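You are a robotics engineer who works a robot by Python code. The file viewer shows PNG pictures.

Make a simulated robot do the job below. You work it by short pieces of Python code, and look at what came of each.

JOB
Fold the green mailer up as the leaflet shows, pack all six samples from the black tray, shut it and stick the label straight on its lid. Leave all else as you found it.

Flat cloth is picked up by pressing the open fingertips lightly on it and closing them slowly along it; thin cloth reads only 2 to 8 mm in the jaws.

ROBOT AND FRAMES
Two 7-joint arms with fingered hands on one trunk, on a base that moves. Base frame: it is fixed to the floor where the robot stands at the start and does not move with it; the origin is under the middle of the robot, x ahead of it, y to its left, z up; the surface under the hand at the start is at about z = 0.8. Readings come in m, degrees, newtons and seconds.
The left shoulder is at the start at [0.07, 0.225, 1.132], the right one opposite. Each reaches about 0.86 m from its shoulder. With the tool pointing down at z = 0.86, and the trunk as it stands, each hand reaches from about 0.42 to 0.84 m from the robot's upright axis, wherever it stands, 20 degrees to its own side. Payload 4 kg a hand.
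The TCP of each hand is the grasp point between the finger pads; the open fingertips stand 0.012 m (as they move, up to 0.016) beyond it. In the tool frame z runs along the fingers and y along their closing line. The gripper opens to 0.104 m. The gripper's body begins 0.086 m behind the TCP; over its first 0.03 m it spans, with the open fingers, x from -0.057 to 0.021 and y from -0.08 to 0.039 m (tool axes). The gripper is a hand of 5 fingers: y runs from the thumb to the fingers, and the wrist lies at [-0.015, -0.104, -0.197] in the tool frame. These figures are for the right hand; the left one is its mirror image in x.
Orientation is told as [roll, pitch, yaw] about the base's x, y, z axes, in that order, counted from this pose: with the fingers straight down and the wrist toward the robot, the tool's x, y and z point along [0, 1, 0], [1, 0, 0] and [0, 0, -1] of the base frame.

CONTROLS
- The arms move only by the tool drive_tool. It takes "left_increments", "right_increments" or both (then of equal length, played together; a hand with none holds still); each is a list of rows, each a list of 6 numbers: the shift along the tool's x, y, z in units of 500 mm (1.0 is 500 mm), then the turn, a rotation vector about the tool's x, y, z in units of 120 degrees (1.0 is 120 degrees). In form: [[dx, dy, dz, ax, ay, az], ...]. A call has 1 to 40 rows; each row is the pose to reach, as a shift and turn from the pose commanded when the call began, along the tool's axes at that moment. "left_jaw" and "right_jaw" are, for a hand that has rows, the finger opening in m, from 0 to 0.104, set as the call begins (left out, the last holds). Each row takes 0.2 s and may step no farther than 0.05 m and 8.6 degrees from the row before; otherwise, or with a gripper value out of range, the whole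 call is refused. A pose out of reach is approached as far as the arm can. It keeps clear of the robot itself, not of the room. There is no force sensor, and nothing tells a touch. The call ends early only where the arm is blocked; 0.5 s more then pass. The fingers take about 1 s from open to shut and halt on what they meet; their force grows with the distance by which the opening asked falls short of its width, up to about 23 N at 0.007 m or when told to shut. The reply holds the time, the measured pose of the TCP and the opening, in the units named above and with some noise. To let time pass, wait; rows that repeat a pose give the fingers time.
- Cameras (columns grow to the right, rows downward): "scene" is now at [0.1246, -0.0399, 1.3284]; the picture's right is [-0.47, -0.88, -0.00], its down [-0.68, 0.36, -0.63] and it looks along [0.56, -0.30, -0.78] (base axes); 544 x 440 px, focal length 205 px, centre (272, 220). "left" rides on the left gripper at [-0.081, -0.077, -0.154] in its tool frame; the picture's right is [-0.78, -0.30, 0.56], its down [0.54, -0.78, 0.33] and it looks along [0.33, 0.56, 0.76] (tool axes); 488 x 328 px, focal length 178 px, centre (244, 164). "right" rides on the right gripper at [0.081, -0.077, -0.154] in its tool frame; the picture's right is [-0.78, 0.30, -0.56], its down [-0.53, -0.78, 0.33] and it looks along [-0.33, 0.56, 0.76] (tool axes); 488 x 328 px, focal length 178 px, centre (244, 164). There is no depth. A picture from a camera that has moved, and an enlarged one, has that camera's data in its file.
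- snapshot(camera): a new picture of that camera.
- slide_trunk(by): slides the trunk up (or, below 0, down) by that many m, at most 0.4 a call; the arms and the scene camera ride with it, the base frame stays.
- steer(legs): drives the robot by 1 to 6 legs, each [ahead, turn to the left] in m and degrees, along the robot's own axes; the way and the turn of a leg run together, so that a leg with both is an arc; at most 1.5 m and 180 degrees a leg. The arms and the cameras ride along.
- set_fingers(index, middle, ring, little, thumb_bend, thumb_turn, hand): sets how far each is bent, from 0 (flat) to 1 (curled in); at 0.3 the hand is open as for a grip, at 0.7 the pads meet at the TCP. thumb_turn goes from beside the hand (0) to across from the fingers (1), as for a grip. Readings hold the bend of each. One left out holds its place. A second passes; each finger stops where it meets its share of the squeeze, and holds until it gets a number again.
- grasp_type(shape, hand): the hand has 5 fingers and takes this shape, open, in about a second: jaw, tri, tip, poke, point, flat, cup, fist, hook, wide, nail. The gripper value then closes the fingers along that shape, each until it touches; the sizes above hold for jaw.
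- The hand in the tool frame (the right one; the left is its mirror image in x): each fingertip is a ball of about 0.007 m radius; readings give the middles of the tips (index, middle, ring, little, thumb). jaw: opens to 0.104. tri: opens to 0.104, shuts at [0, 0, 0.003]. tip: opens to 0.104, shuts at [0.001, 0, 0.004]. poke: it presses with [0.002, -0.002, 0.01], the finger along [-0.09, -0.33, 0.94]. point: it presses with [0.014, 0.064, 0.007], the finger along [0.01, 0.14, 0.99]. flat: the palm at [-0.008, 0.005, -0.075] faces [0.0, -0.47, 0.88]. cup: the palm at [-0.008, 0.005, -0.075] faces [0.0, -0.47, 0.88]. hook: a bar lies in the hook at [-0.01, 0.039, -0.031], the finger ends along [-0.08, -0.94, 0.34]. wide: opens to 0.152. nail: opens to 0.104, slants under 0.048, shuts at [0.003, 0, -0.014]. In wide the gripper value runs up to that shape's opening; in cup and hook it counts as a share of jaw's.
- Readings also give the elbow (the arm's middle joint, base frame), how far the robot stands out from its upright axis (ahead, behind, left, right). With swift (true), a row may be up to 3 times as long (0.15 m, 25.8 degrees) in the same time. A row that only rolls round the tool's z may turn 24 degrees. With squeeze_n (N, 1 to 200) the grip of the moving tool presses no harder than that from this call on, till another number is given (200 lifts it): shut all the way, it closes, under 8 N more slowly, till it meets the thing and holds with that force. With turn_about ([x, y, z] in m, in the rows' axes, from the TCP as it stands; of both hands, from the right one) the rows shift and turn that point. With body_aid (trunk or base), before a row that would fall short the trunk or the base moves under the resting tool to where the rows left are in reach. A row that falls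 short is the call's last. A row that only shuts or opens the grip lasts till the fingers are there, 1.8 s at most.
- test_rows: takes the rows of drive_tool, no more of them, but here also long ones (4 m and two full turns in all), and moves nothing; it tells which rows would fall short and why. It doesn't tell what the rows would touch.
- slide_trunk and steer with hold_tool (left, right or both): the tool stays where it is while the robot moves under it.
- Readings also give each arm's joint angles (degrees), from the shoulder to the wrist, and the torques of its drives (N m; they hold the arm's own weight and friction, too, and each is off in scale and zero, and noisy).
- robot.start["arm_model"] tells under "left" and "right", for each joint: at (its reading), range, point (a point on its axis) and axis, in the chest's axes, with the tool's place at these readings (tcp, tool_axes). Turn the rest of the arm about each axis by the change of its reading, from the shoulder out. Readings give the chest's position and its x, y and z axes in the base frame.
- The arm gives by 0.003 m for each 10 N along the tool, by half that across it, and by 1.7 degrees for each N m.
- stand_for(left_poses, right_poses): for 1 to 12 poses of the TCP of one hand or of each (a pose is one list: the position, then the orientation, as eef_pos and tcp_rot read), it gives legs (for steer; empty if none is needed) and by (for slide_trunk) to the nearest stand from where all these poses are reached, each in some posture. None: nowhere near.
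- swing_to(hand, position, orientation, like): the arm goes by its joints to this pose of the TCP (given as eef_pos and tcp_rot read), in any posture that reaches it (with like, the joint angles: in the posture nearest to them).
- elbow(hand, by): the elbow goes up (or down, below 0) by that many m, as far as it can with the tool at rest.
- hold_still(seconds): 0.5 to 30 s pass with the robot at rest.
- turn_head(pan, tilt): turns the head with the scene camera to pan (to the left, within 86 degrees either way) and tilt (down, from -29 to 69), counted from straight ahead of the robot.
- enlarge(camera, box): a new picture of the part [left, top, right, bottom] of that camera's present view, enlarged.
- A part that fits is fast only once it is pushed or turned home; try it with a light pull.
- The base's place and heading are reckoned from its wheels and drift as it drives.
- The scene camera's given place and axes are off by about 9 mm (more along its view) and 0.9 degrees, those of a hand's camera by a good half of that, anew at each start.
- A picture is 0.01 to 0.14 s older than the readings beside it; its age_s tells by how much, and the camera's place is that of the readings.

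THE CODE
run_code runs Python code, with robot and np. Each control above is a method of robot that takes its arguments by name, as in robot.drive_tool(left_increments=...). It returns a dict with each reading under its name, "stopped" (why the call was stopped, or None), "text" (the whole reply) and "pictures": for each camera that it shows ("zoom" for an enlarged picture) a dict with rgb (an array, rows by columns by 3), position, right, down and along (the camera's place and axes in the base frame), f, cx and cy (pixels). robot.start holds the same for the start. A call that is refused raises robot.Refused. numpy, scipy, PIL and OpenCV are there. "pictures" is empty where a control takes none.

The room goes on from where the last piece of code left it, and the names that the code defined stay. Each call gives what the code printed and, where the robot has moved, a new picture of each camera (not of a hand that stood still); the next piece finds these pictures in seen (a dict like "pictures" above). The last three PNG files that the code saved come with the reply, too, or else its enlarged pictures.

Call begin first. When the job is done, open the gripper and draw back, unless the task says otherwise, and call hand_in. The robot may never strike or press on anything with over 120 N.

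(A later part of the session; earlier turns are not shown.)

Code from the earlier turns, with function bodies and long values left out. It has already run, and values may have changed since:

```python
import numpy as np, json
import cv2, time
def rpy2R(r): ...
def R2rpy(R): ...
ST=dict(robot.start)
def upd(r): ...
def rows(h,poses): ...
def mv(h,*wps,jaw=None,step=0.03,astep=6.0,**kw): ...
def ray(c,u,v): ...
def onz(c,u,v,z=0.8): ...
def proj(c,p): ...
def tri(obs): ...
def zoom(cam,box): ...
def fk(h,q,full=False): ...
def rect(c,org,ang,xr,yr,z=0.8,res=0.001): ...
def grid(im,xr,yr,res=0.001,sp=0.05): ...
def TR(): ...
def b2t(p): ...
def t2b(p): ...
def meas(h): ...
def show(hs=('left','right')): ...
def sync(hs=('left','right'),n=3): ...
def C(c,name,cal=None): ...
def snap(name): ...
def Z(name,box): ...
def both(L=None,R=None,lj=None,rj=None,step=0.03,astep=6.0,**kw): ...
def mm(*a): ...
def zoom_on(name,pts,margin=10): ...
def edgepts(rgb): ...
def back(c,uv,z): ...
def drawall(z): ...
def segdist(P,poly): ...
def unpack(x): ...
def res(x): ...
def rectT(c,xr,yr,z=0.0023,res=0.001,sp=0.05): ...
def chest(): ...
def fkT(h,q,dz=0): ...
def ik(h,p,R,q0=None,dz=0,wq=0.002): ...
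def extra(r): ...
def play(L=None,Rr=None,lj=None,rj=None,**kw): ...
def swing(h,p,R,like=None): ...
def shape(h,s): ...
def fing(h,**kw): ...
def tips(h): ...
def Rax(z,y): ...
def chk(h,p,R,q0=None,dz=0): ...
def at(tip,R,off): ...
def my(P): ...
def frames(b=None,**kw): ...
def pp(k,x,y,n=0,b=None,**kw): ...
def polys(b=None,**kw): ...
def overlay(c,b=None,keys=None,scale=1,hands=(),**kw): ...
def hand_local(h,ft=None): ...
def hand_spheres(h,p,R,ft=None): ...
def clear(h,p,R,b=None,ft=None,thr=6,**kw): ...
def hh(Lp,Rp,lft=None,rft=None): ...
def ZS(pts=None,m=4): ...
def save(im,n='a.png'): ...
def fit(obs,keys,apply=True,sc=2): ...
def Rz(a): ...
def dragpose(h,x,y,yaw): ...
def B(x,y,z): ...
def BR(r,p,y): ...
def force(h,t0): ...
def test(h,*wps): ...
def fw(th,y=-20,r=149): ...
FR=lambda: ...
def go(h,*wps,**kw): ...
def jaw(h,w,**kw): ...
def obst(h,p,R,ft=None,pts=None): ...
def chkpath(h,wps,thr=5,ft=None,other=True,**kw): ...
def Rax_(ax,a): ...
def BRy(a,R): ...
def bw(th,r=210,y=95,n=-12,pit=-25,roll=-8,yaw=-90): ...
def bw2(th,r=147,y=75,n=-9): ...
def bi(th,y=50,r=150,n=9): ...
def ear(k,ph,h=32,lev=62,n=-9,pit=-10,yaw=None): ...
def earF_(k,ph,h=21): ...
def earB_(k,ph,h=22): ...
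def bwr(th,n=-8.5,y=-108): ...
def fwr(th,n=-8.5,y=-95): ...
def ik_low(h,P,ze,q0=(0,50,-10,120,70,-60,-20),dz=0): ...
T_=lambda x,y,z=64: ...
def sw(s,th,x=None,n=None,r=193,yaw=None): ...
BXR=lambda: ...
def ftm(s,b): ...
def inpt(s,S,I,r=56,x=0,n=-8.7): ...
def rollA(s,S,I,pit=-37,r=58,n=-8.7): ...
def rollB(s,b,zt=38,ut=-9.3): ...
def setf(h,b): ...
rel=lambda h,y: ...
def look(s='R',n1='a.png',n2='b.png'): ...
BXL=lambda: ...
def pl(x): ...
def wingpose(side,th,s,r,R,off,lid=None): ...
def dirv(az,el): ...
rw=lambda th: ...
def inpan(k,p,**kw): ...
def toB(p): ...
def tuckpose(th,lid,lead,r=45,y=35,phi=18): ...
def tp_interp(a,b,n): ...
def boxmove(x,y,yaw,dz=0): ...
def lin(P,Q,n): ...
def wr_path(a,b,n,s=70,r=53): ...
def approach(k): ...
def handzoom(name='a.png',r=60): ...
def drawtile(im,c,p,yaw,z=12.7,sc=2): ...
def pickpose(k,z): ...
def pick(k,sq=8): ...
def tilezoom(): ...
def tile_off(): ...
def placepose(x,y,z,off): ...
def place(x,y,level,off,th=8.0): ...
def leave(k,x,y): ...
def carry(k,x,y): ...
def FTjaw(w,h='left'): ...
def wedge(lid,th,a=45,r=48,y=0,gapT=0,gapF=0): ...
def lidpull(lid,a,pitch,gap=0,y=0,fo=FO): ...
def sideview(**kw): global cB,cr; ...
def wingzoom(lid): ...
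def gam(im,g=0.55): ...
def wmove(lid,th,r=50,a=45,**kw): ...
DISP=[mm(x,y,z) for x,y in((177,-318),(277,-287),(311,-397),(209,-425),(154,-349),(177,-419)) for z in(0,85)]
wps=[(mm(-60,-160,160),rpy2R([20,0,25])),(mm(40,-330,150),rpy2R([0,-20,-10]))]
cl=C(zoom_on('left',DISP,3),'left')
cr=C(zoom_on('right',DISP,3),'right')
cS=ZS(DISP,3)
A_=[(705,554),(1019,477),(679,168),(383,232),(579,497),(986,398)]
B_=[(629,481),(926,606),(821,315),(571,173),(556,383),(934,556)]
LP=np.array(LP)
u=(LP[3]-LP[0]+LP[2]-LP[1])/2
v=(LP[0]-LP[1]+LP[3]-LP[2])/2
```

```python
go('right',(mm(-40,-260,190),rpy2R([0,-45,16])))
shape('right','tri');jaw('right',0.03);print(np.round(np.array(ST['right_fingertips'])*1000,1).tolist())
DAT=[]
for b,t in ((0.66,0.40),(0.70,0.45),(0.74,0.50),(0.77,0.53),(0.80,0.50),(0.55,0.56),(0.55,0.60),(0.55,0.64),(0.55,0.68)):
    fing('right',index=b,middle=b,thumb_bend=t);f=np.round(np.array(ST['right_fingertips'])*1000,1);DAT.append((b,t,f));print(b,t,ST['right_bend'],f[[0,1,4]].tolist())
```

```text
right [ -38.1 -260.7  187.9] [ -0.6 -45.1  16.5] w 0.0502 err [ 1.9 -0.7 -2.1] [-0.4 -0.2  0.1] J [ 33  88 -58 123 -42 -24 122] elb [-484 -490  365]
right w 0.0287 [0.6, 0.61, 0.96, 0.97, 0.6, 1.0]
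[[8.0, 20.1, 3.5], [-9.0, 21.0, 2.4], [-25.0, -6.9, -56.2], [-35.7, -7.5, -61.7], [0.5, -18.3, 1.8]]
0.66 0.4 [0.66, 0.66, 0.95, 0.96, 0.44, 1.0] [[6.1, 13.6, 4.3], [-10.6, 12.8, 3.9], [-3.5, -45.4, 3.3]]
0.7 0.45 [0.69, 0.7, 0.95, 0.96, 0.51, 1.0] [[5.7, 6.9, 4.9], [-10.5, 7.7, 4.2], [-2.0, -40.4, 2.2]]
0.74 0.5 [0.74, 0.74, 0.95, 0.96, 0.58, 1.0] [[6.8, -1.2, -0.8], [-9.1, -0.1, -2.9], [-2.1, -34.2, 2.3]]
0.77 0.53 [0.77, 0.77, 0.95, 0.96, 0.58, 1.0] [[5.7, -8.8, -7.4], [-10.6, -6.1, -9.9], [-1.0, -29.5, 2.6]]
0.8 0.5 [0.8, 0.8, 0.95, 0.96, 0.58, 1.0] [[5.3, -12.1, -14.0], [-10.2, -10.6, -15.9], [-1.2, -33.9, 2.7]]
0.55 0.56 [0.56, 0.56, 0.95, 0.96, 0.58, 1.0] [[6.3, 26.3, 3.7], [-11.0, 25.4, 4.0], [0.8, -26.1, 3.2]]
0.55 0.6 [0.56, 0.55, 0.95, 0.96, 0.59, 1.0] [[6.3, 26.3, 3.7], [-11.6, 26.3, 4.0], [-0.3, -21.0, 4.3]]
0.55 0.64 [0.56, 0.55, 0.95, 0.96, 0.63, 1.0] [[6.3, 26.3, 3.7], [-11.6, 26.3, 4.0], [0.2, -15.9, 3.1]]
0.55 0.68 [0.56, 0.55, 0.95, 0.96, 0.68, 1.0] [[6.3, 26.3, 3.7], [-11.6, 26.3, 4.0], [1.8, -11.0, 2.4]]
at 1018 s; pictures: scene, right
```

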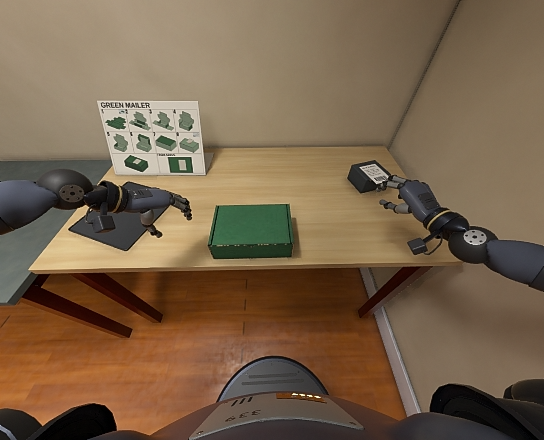

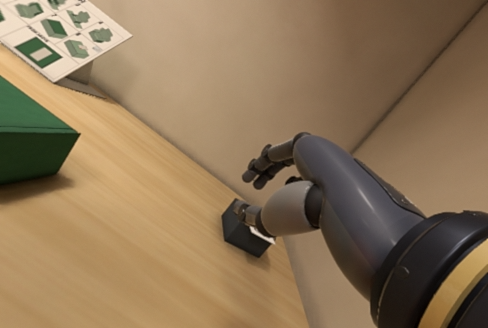

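```python
shape('right','tri');jaw('right',0.032)
LY=16.3;LE=(LP[0]+LP[1])/2;LE[2]=0.0758;ud=Rz(LY)@np.array([1,0,0])
def labpose(d,dz=0,pit=-66): return LE+ud*d/1000+mm(0,0,2+dz),rpy2R([0,pit,LY])
for dz in (0,-0.1,-0.16):
    print('dz',dz);q=None
    for P in (labpose(-60,20),labpose(13),labpose(0,60)): q=chk('right',*P,q0=q,dz=dz)
    print(obst('right',*labpose(13)),clear('right',*labpose(13),thr=30))
    q=chk('right',B(-43,-20,113),BR(0,-72,0),q0=q,dz=dz)
print(chest()[0])
```

```text
right w 0.0286 [0.6, 0.6, 0.95, 0.96, 0.59, 1.0]
dz 0
right [ 50  63 -84  70 -90 -43 169] err 45.6 elb [-375. -446.  275.] wr [-118. -423.  102.]
right [ 54  50 -83  55 -90 -38 169] err 54.9 elb [-321. -401.  250.] wr [ -54. -392.   92.]
right [ 56  57 -81  65 -90 -35 169] err 45.4 elb [-342. -428.  276.] wr [ -62. -406.  142.]
(14, 'thumb') {'wrist-table': 19}
right [ 26  14 -79  99 -81 -79  93] err 0.0 elb [-364. -220.   90.] wr [-294.   83.   75.]
dz -0.1
right [ 52  71 -73  81 -90 -32 169] err 36.7 elb [-402. -467.  207.] wr [-114. -433.   95.]
right [ 59  58 -78  66 -90 -30 169] err 42.4 elb [-339. -430.  187.] wr [ -49. -406.   80.]
right [ 60  63 -72  73 -90 -23 169] err 36.1 elb [-359. -447.  205.] wr [ -58. -417.  135.]
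(14, 'thumb') {'wrist-table': 19}
right [ 35  14 -79 113 -70 -84  78] err 0.0 elb [-317. -222.   19.] wr [-294.   83.   75.]
dz -0.16
right [ 49  73 -61  85 -90 -23 169] err 32.8 elb [-415. -473.  156.] wr [-113. -438.   93.]
right [ 62  61 -73  71 -90 -23 169] err 37.1 elb [-348. -441.  144.] wr [ -46. -413.   76.]
right [ 62  65 -66  76 -90 -15 169] err 32.0 elb [-365. -453.  157.] wr [ -56. -423.  132.]
(14, 'thumb') {'wrist-table': 19}
right [ 36  11 -73 119 -65 -82  67] err 0.0 elb [-311. -206.  -40.] wr [-294.   83.   75.]
[-0.5819479   0.06090205  0.3814    ]
at 1021 s; pictures: scene, right
```

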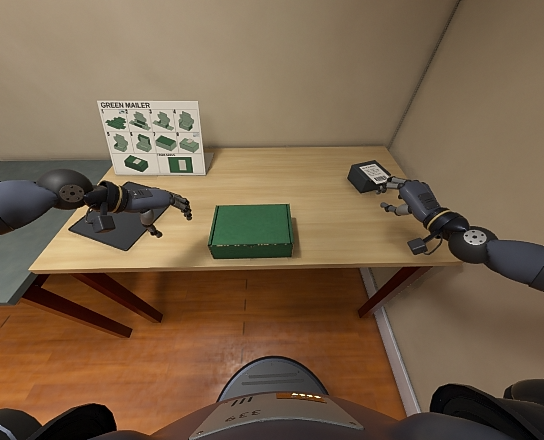

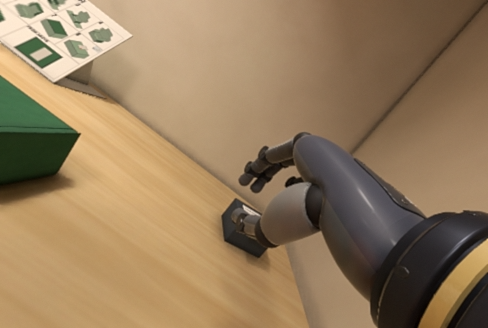

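```python
seq=[(mm(-20,-260,260),rpy2R([0,-60,10])),labpose(-70,60),labpose(-50,0),labpose(13),labpose(5,60),(mm(40,-250,190),rpy2R([0,-66,10])),(mm(-20,-50,190),rpy2R([0,-66,5])),(B(-43,-20,170),BR(0,-68,0)),(B(-43,-20,113),BR(0,-72,0))]
for dz in (0,-0.08):
    print('dz',dz);q=np.array([35,55,-50,70,70,45,20.])
    for P in seq: q=chk('right',*P,q0=q,dz=dz)
print([k for k in ST if 'allow' in k],ST.get('right joints allow'))
```

```text
dz 0
right [ 35  87 -57 125 130  38 -53] err 0.0 elb [-476. -491.  358.] wr [-237. -313.  268.]
right [ 43  62 -65  59  50  44  28] err 0.0 elb [-383. -444.  261.] wr [-109. -489.  123.]
right [ 45  50 -68  39  46  53  33] err 0.0 elb [-341. -400.  224.] wr [ -89. -483.   63.]
right [ 55  31 -67   7  32  58  44] err 6.6 elb [-264. -315.  220.] wr [ -34. -459.   69.]
right [ 52  47 -63  37  35  44  39] err 0.0 elb [-313. -388.  241.] wr [ -37. -468.  123.]
right [ 26  67 -50 106 107  37 -43] err 0.0 elb [-432. -460.  258.] wr [-177. -303.  175.]
right [ 27  40 -61 122 122  61 -91] err 0.0 elb [-378. -362.  153.] wr [-241.  -84.  175.]
right [  24   12  -71  110  106   75 -101] err 0.0 elb [-370. -213.   86.] wr [-296.   83.  147.]
right [ 23  13 -76  99  96  76 -87] err 0.0 elb [-376. -217.   84.] wr [-294.   83.   75.]
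dz -0.08
right [ 37  91 -44 129 152  32 -66] err 0.0 elb [-488. -493.  303.] wr [-237. -314.  268.]
right [ 43  69 -56  70  47  33  32] err 0.0 elb [-406. -463.  210.] wr [-109. -489.  123.]
right [ 43  60 -59  58  43  40  32] err 0.0 elb [-375. -438.  177.] wr [ -89. -483.   63.]
right [ 54  48 -64  40  35  42  40] err 0.0 elb [-311. -393.  170.] wr [ -29. -465.   63.]
right [ 56  56 -63  53  36  33  40] err 0.0 elb [-335. -423.  196.] wr [ -37. -468.  123.]
right [ 41  75 -57 114 125  35 -53] err 0.0 elb [-429. -476.  230.] wr [-177. -303.  175.]
right [ 45  45 -68 130 138  70 -96] err 0.0 elb [-326. -380.  131.] wr [-241.  -84.  175.]
right [  42   13  -79  119  121   89 -109] err 0.0 elb [-290. -215.   60.] wr [-296.   83.  147.]
right [ 38  15 -85 111 111  88 -97] err 0.0 elb [-306. -227.   49.] wr [-294.   83.   75.]
["left joints allow a turn about the tool's z of", "right joints allow a turn about the tool's z of"] None
at 1021 s; pictures: none, as the robot has not moved
```

```python
go('left',(B(-60,220,270),BR(0,-5,-50)))
Ph=(mm(20,-200,330),rpy2R([0,-62,8]))
go('right',Ph)
q=chk('right',*Ph,q0=[35,70,-50,115,125,50,-70])
swing('right',*Ph,like=q)
r=upd(robot.slide_trunk(by=-0.09));extra(r);sync(n=2);show()
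wps=[(mm(40,-330,180),rpy2R([0,-66,14])),labpose(-70,60),labpose(-50,0)]
chkpath('right',wps,thr=25)
```

```text
left [-93.5 338.5 272. ] [ -0.2  -5.  -49.9] w 0.0688 err [-2.1  0.8  2. ] [-0.1  0.2  0.1] J [ 120   75 -112  111  113  -54  -19] elb [-426  600  430]
right [  20.5 -200.   330.9] [ -0.3 -61.9   8.5] w 0.0297 err [0.5 0.  0.9] [-0.2  0.1  0.2] J [ 52  73 -56 126 -20 -42  95] elb [-410 -474  316]
right [ 49  72 -53 126 160  43 -86] err 0.0 elb [-411. -473.  313.] wr [-199. -246.  330.]
right [  19.7 -199.9  329.6] [ -0.2 -62.1   8.4] w 0.0297 err [-0.3  0.1 -0.4] [-0.1 -0.1  0.2] J [ 49  72 -54 126 159  42 -85] elb [-413 -478  314]
left [-93.4 340.  180.3] [ -0.2  -5.  -49.9] w 0.0688 err [-0.   0.  -0.1] [-0. -0. -0.] J [ 122   75 -114  111  113  -54  -19] elb [-424  601  341]
right [  19.8 -199.7  240.2] [ -0.2 -62.1   8.4] w 0.0297 err [ 0.  0. -0.] [ 0. -0. -0.] J [ 48  72 -54 126 159  42 -86] elb [-414 -473  224]
path {'wrist-table': 19} other hand (428, 'idx', 'cam') printer (33, 'idx') test None
at 1031 s; pictures: scene, right, left
```

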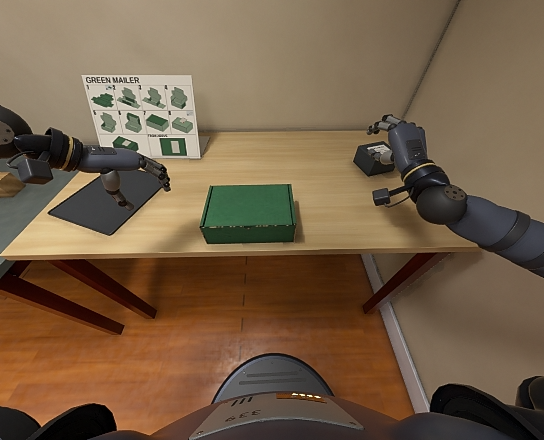

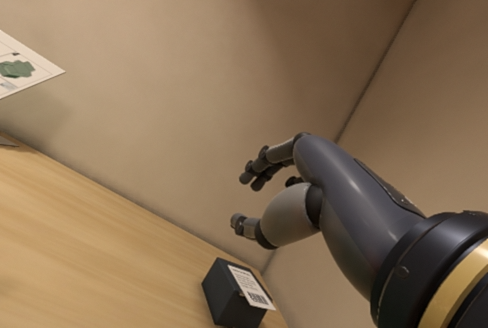

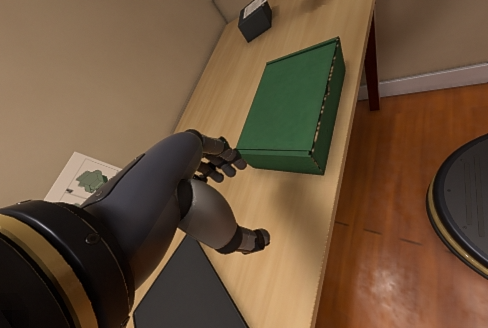

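```python
go('right',*wps[:2]);sync(('right',),1);go('right',labpose(-50,15),labpose(-35,0),step=0.01);sync(('right',),2)
def labcorners(): return [LP[0],LP[1],LP[2],LP[3]]
def labview():
    global cr,cS
    p=meas('right')[0];pts=[p+mm(a,b,c_) for a in(-50,130) for b in(-55,75) for c_ in(-35,35)]
    cr=C(zoom_on('right',[p+mm(a,b,c_) for a in(-15,120) for b in(-45,70) for c_ in(-40,30)],3),'right');im=gam(cv2.resize(cr['rgb'],None,fx=2,fy=2,interpolation=cv2.INTER_CUBIC),0.7);save(im,'b.png')
    cS=ZS(pts,2);save(gam(cv2.resize(cS['rgb'],None,fx=2,fy=2,interpolation=cv2.INTER_CUBIC),0.7),'a.png')
    return im
im=labview()
for p in labcorners(): cv2.circle(im,tuple(int(v) for v in proj(cr,p)*2),3,(255,0,0),-1)
for p in tips('right')[[0,1,4]]: cv2.circle(im,tuple(int(v) for v in proj(cr,p)*2),3,(255,255,0),-1)
save(im,'b.png');print((tips('right')[[0,1,4]]*1000).round(1).tolist())
```

```text
right [ 100.1 -414.2  138.7] [  0.1 -65.9  15.9] w 0.0297 err [-0.9 -2.5  0.9] [ 0.   0.1 -0.3] J [ 44  70 -56  72  48  32  32] elb [-410 -466  206]
right [ 134.3 -398.3   75.7] [ -0.  -65.9  16.6] w 0.0297 err [-0.3  3.5 -2.1] [-0.   0.1  0.3] J [ 46  58 -60  56  41  38  34] elb [-364 -437  166]
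[[144.5, -386.7, 95.2], [149.2, -403.8, 95.1], [127.4, -399.9, 51.6]]
at 1037 s; pictures: scene, right, a.png, b.png
```

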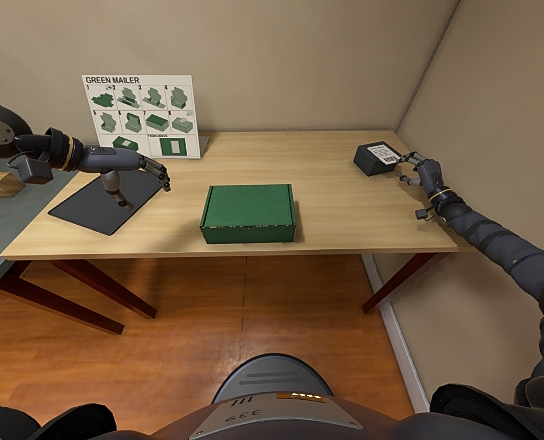

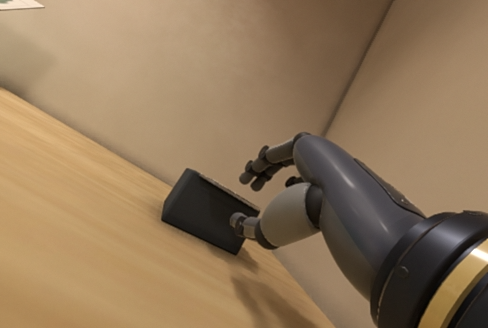

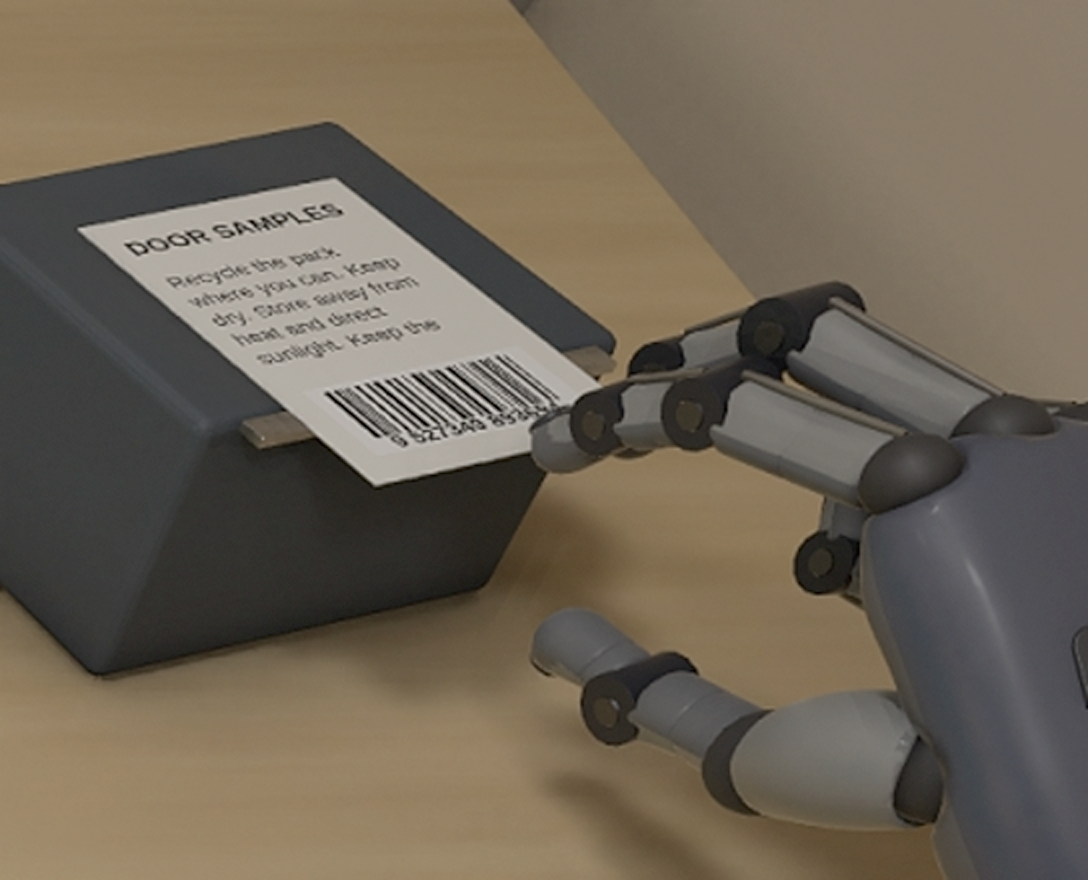

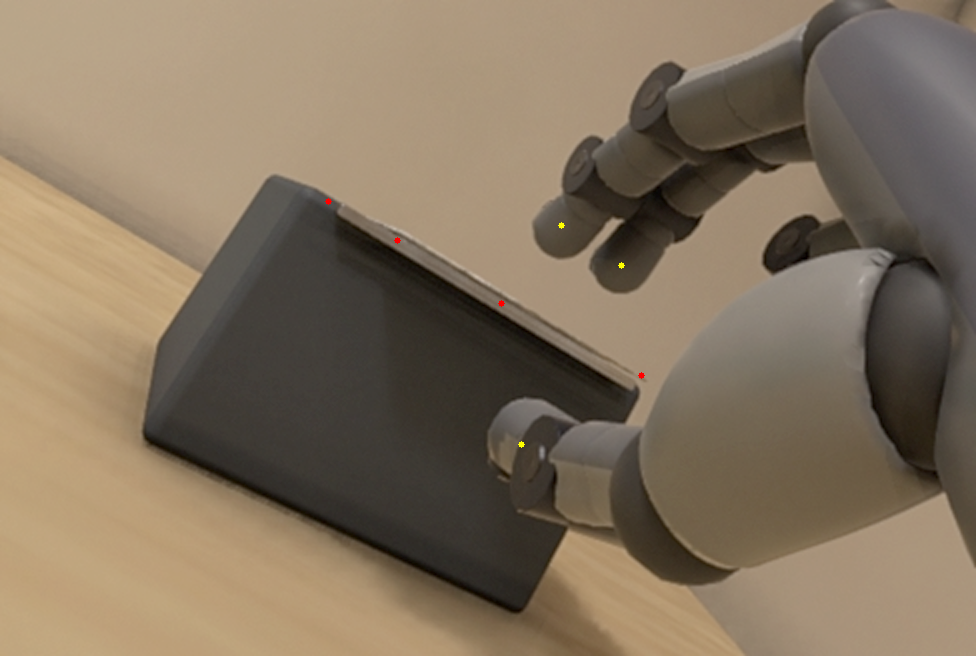

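```python
go('right',labpose(-10,1),labpose(12,1),step=0.008);sync(('right',),2)
jaw('right',0.012)
def lrel(): return [np.round([(t-LE)@ud*1000,(t-LE)@np.cross([0,0,1],ud)*1000,(t-LE)[2]*1000],1).tolist() for t in tips('right')[[0,1,4]]]
print(lrel());im=labview()
```

```text
right [ 179.3 -389.4   79.4] [  0.6 -65.6  15.6] w 0.0297 err [-0.5 -0.7  0.6] [ 0.1  0.5 -0.1] J [ 54  50 -64  43  35  39  40] elb [-319 -400  164]
right w 0.0128 [0.66, 0.65, 0.95, 0.96, 0.65, 1.0]
[[20.3, 5.5, 10.6], [20.2, -11.4, 12.0], [9.3, -2.3, -11.8]]
at 1041 s; pictures: scene, right, b.png, a.png
```

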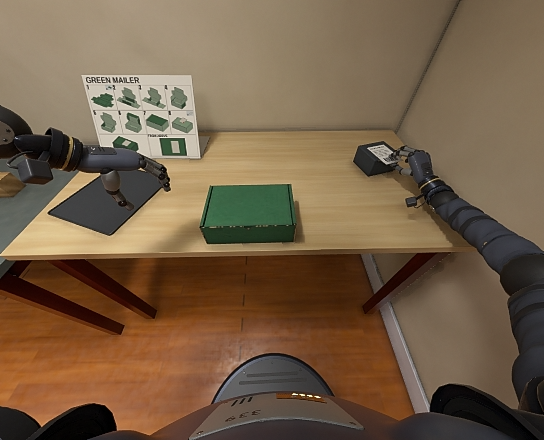

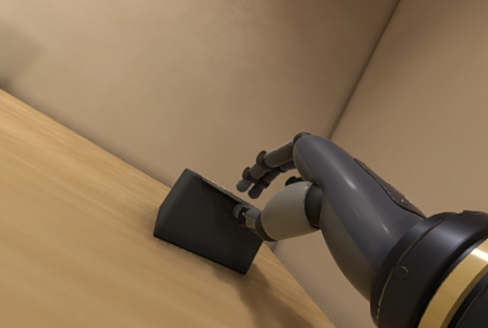

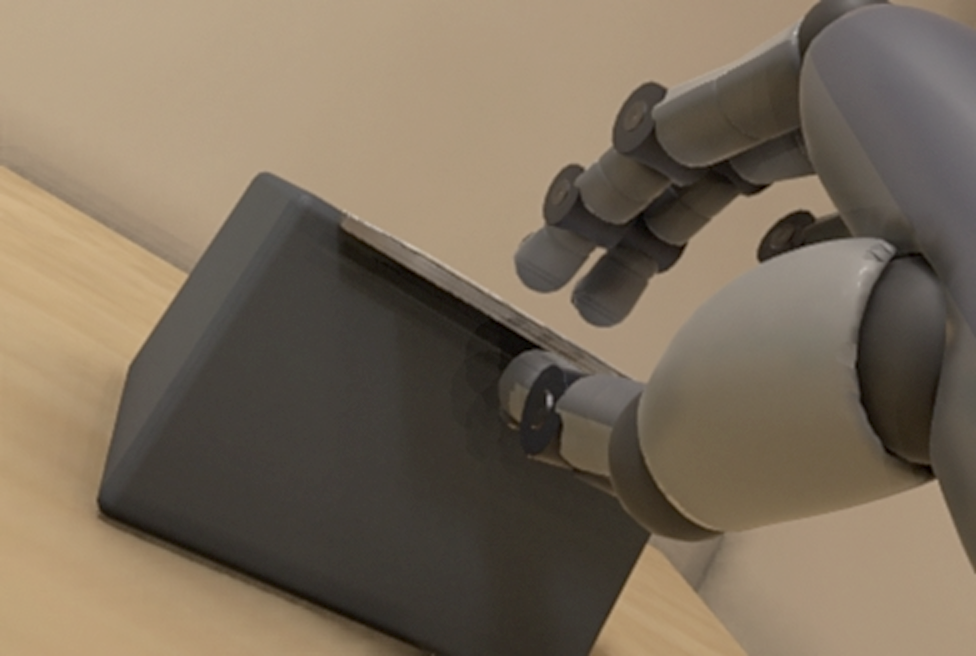

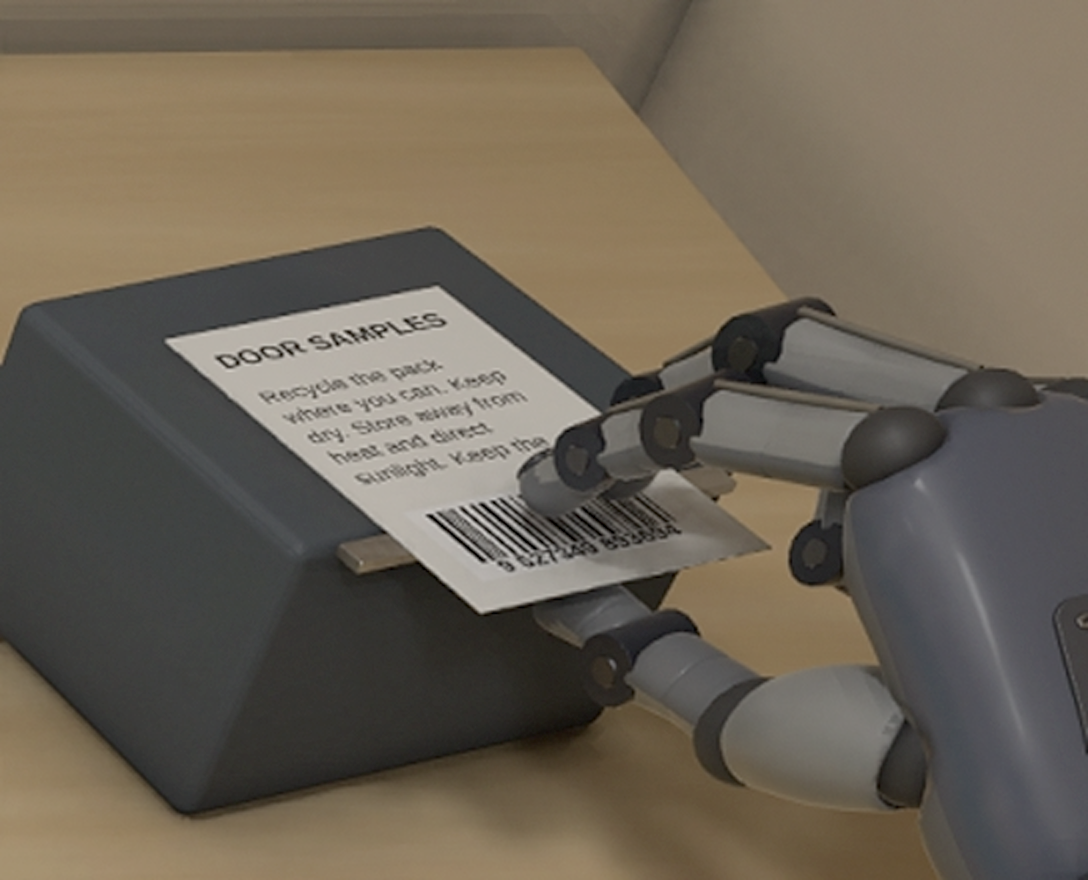

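```python
vd=np.cross([0,0,1],ud)
def labpose(d,dz=0,pit=-66): return LE+ud*d/1000+vd*0.002+mm(0,0,2+dz),rpy2R([0,pit,LY])
go('right',labpose(12.5,1.5));tr0=np.array(ST['right_joint torques'])
jaw('right',0.0,squeeze_n=10);upd(robot.hold_still(seconds=0.5))
print(lrel(),force('right',tr0).round(1),ST['right_gripper_width']);im=labview()
```

```text
right [ 180.  -387.2   77.8] [ -0.1 -66.   16.2] w 0.0118 err [ 0.3 -0.6 -1.5] [-0.  -0.  -0.2] J [ 54  49 -63  43  36  40  39] elb [-321 -401  164]
right w 0.0002 [0.7, 0.7, 0.97, 0.98, 0.7, 1.0]
[[17.7, 10.0, 7.4], [19.3, -6.9, 6.6], [12.3, 1.5, -4.8]] [-3.  -0.5  2.1] 0.0002
at 1043 s; pictures: scene, right, b.png, a.png
```

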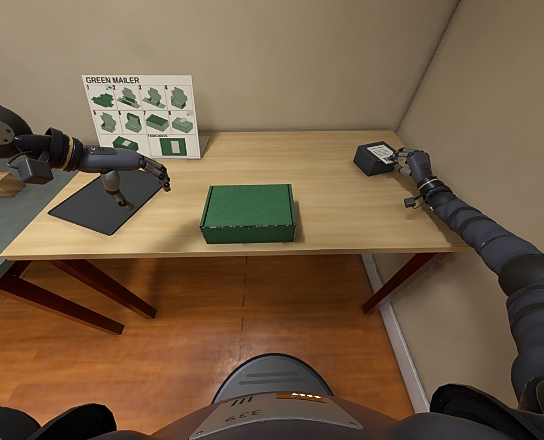

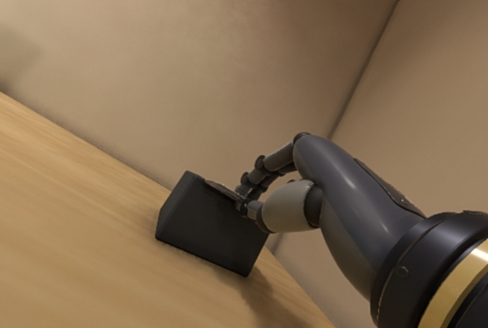

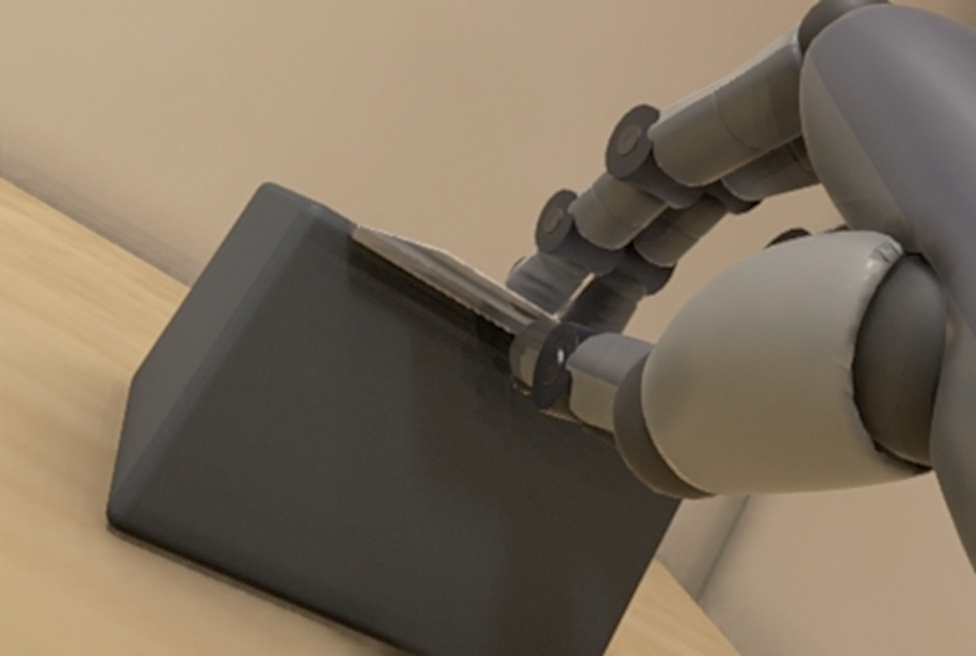

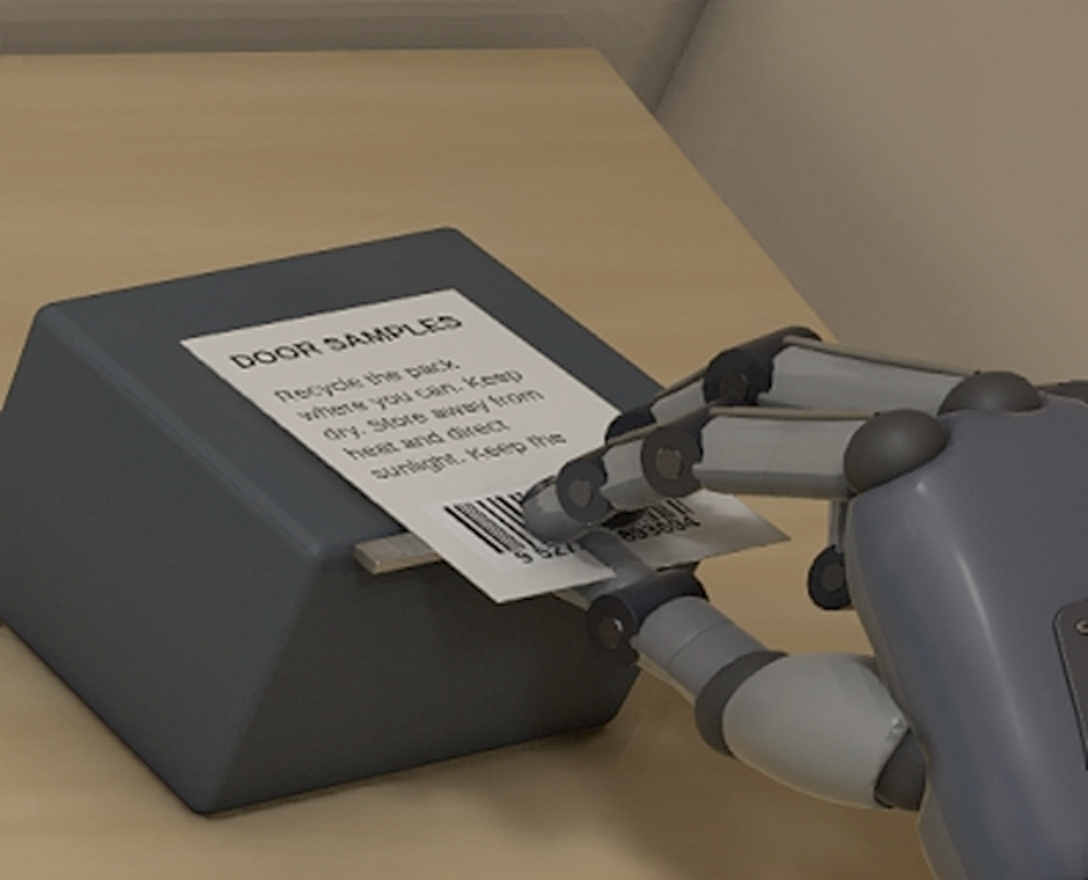

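```python
for d,dz in ((12.3,5),(12,9),(11,14)):
    go('right',labpose(d,dz),step=0.003);print(force('right',tr0).round(1),ST['right_gripper_width'])
print(lrel());im=labview()
```

```text
right [ 178.2 -388.2   83. ] [ -0.1 -66.2  16.2] w 0.0002 err [-1.3 -1.5  0.2] [ 0.  -0.2 -0.2] J [ 54  50 -63  44  36  39  39] elb [-318 -401  164]
[-0.6 -0.2  1. ] 0.0002
right [ 179.4 -387.6   87.7] [ -0.1 -66.2  16.1] w 0.0002 err [ 0.2 -0.8  0.9] [ 0.  -0.2 -0.3] J [ 54  50 -63  46  36  38  39] elb [-321 -404  164]
[-1.8 -0.3  0.7] 0.0002
right [ 179.3 -386.2   92.2] [  0.  -66.1  16.2] w 0.0002 err [1.1 0.8 0.4] [ 0.  -0.1 -0.1] J [ 54  51 -63  46  36  37  39] elb [-322 -409  168]
[ 0.4  0.2 -0.5] 0.0002
[[18.1, 10.4, 20.9], [18.5, -6.4, 19.3], [12.6, 2.3, 9.2]]
at 1045 s; pictures: scene, right, b.png, a.png
```

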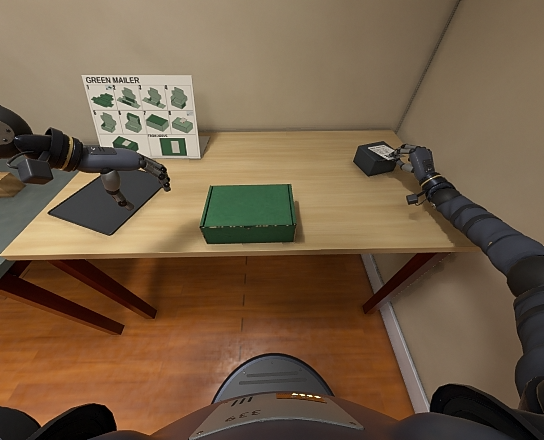

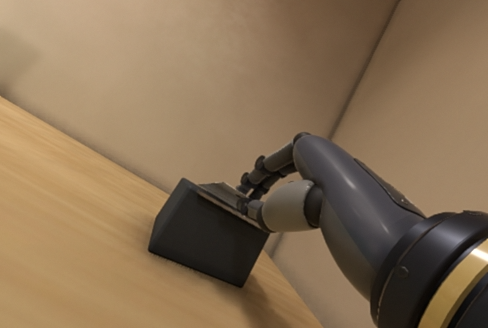

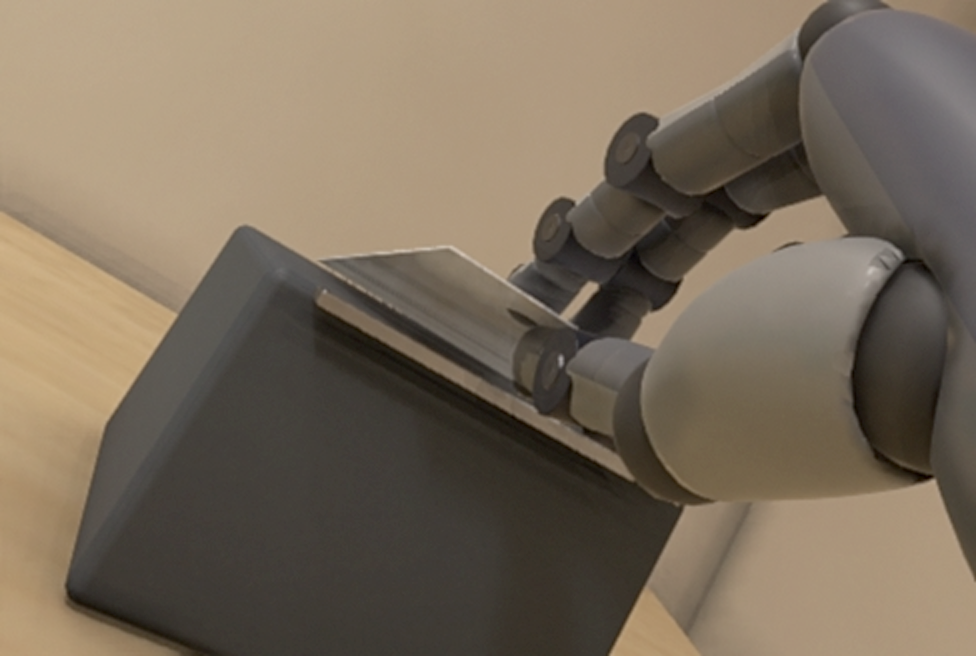

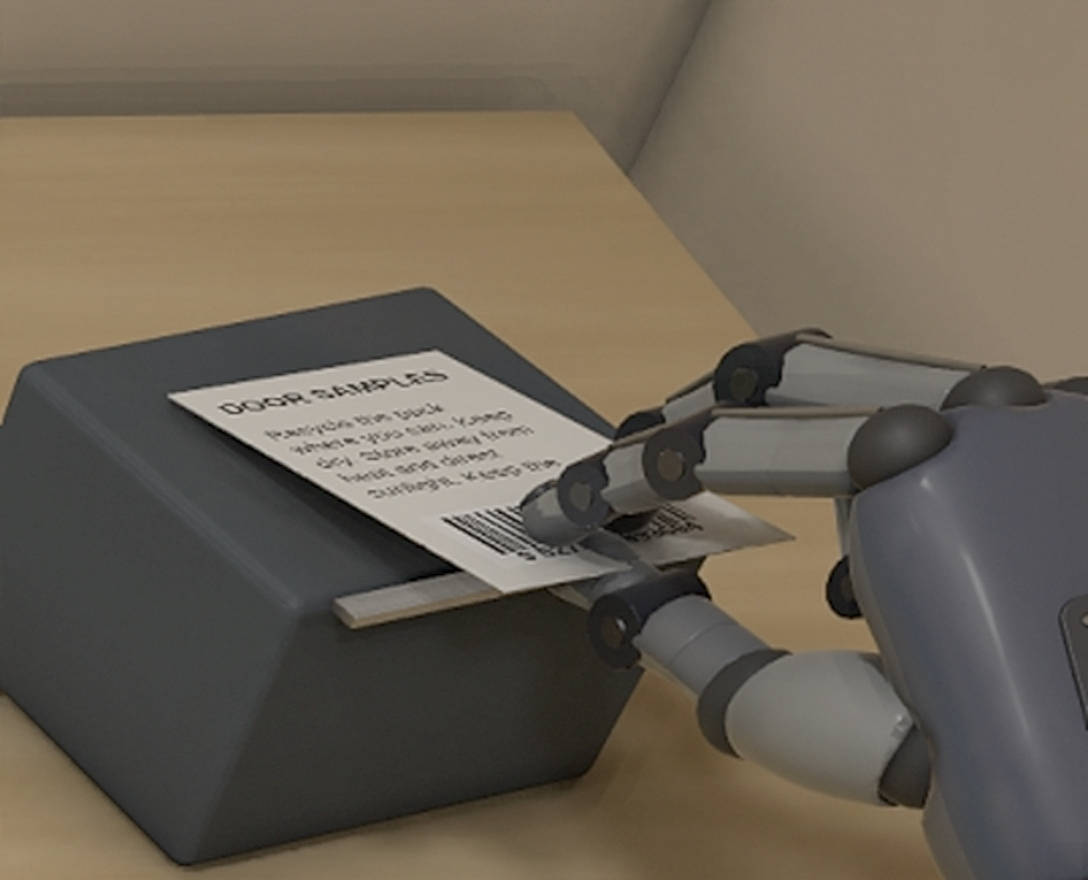

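```python
go('right',labpose(12,25),labpose(14,40),labpose(16,60),labpose(16,75),step=0.005);print(force('right',tr0).round(1),ST['right_gripper_width'])
upd(robot.hold_still(seconds=1.0))
def labview(zl=-70):
    global cr,cS
    p=meas('right')[0]
    cr=C(zoom_on('right',[p+mm(a,b,c_) for a in(-15,120) for b in(-45,70) for c_ in(zl,20)],3),'right');im=gam(cv2.resize(cr['rgb'],None,fx=2,fy=2,interpolation=cv2.INTER_CUBIC),0.7);save(im,'b.png')
    cS=ZS([p+mm(a,b,c_) for a in(-40,130) for b in(-55,75) for c_ in(zl,25)],2);save(gam(cv2.resize(cS['rgb'],None,fx=2,fy=2,interpolation=cv2.INTER_CUBIC),0.7),'a.png')
    return im
im=labview()
p=meas('right')[0]
try:
    cl=C(zoom_on('left',[p+mm(a,b,c_) for a in(-40,130) for b in(-55,75) for c_ in(-80,25)],2),'left');save(gam(cv2.resize(cl['rgb'],None,fx=2,fy=2,interpolation=cv2.INTER_CUBIC),0.7),'c.png')
except Exception as e: print(e)
```

```text
right [ 182.6 -385.4  153.6] [  0.  -66.1  16.1] w 0.0002 err [-0.4  0.2  0.8] [ 0.  -0.1 -0.2] J [ 60  56 -65  54  37  30  40] elb [-330 -422  199]
[-3.   0.1 -0.5] 0.0002
at 1050 s; pictures: scene, right, b.png, a.png, c.png
```

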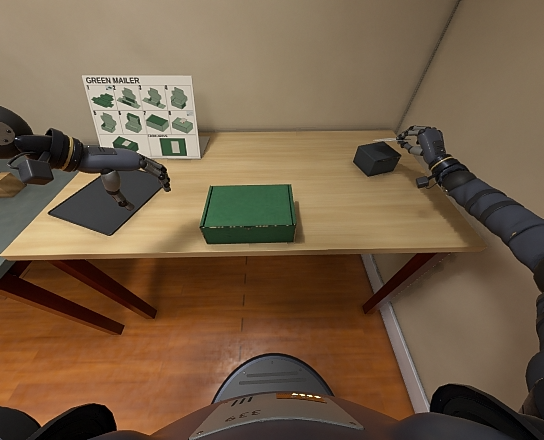

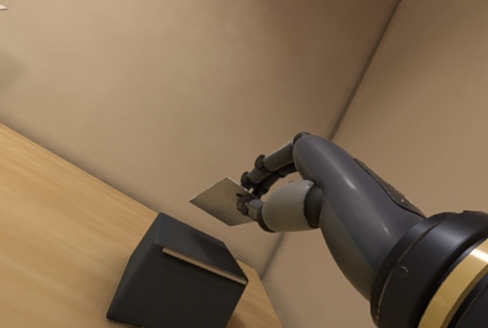

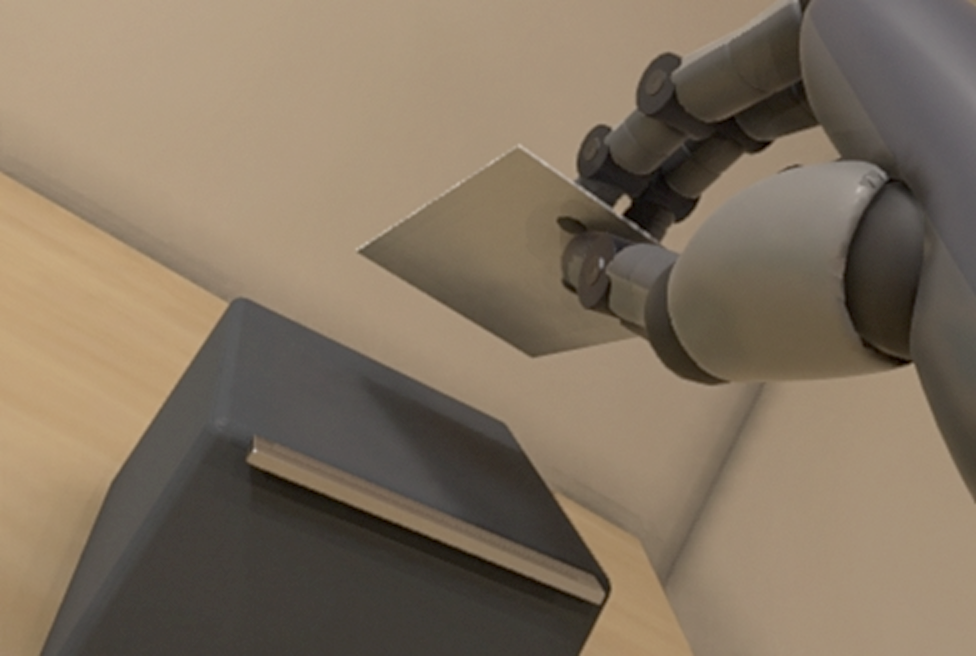

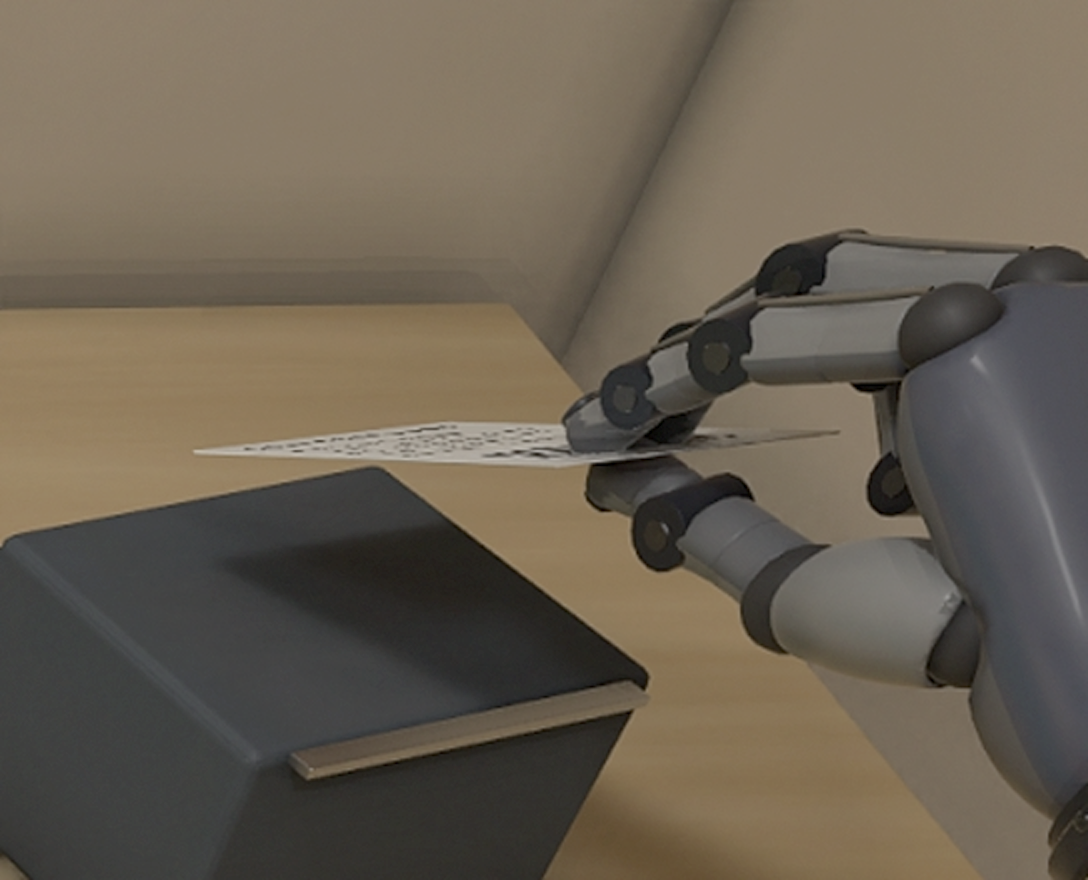

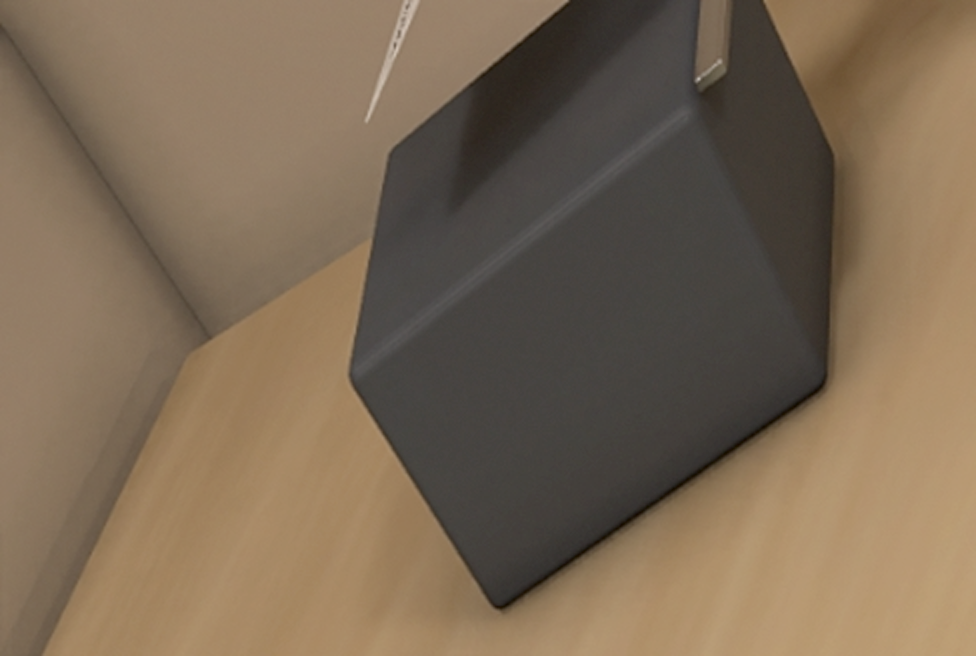

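```python
wps=[(mm(150,-360,185),rpy2R([0,-66,14])),(mm(40,-250,195),rpy2R([0,-66,10])),(mm(-20,-50,195),rpy2R([0,-66,4])),(B(-42,-20,185),BR(0,-66,0))]
chkpath('right',wps,thr=25)
go('right',*wps,step=0.018,astep=3);sync(('right',),2)
LIDV=[B(a,b,z) for a in(-90,90) for b in (-130,130) for z in (80,200)]
def three():
    global cr,cS,cl
    p=meas('right')[0]
    pts=[B(a,b,z) for a in(-70,70) for b in (-75,35) for z in (80,max(100,p[2]*1000+15))]
    cr=C(zoom_on('right',pts,3),'right');cS=ZS([B(a,b,z) for a in(-90,90) for b in (-130,130) for z in (80,max(100,p[2]*1000))],2);cl=C(zoom_on('left',pts,3),'left')
    ims=[gam(cv2.resize(c['rgb'],None,fx=2,fy=2,interpolation=cv2.INTER_CUBIC),0.8) for c in (cS,cr,cl)]
    for im,n in zip(ims,'abc'): save(im,n+'.png')
    return ims
ims=three()
```

```text
path {} other hand (175, 'idx', 'idx') printer (67, 'thumb') test None
right [-74.8  97.9 183.2] [ -0.8 -66.2   0.8] w 0.0002 err [-1.4  0.2 -1.8] [-0.3 -0.2  0.1] J [ 16  -2 -54 122 -67 -61  50] elb [-415 -136  -26]
at 1058 s; pictures: scene, right, a.png, b.png, c.png
```

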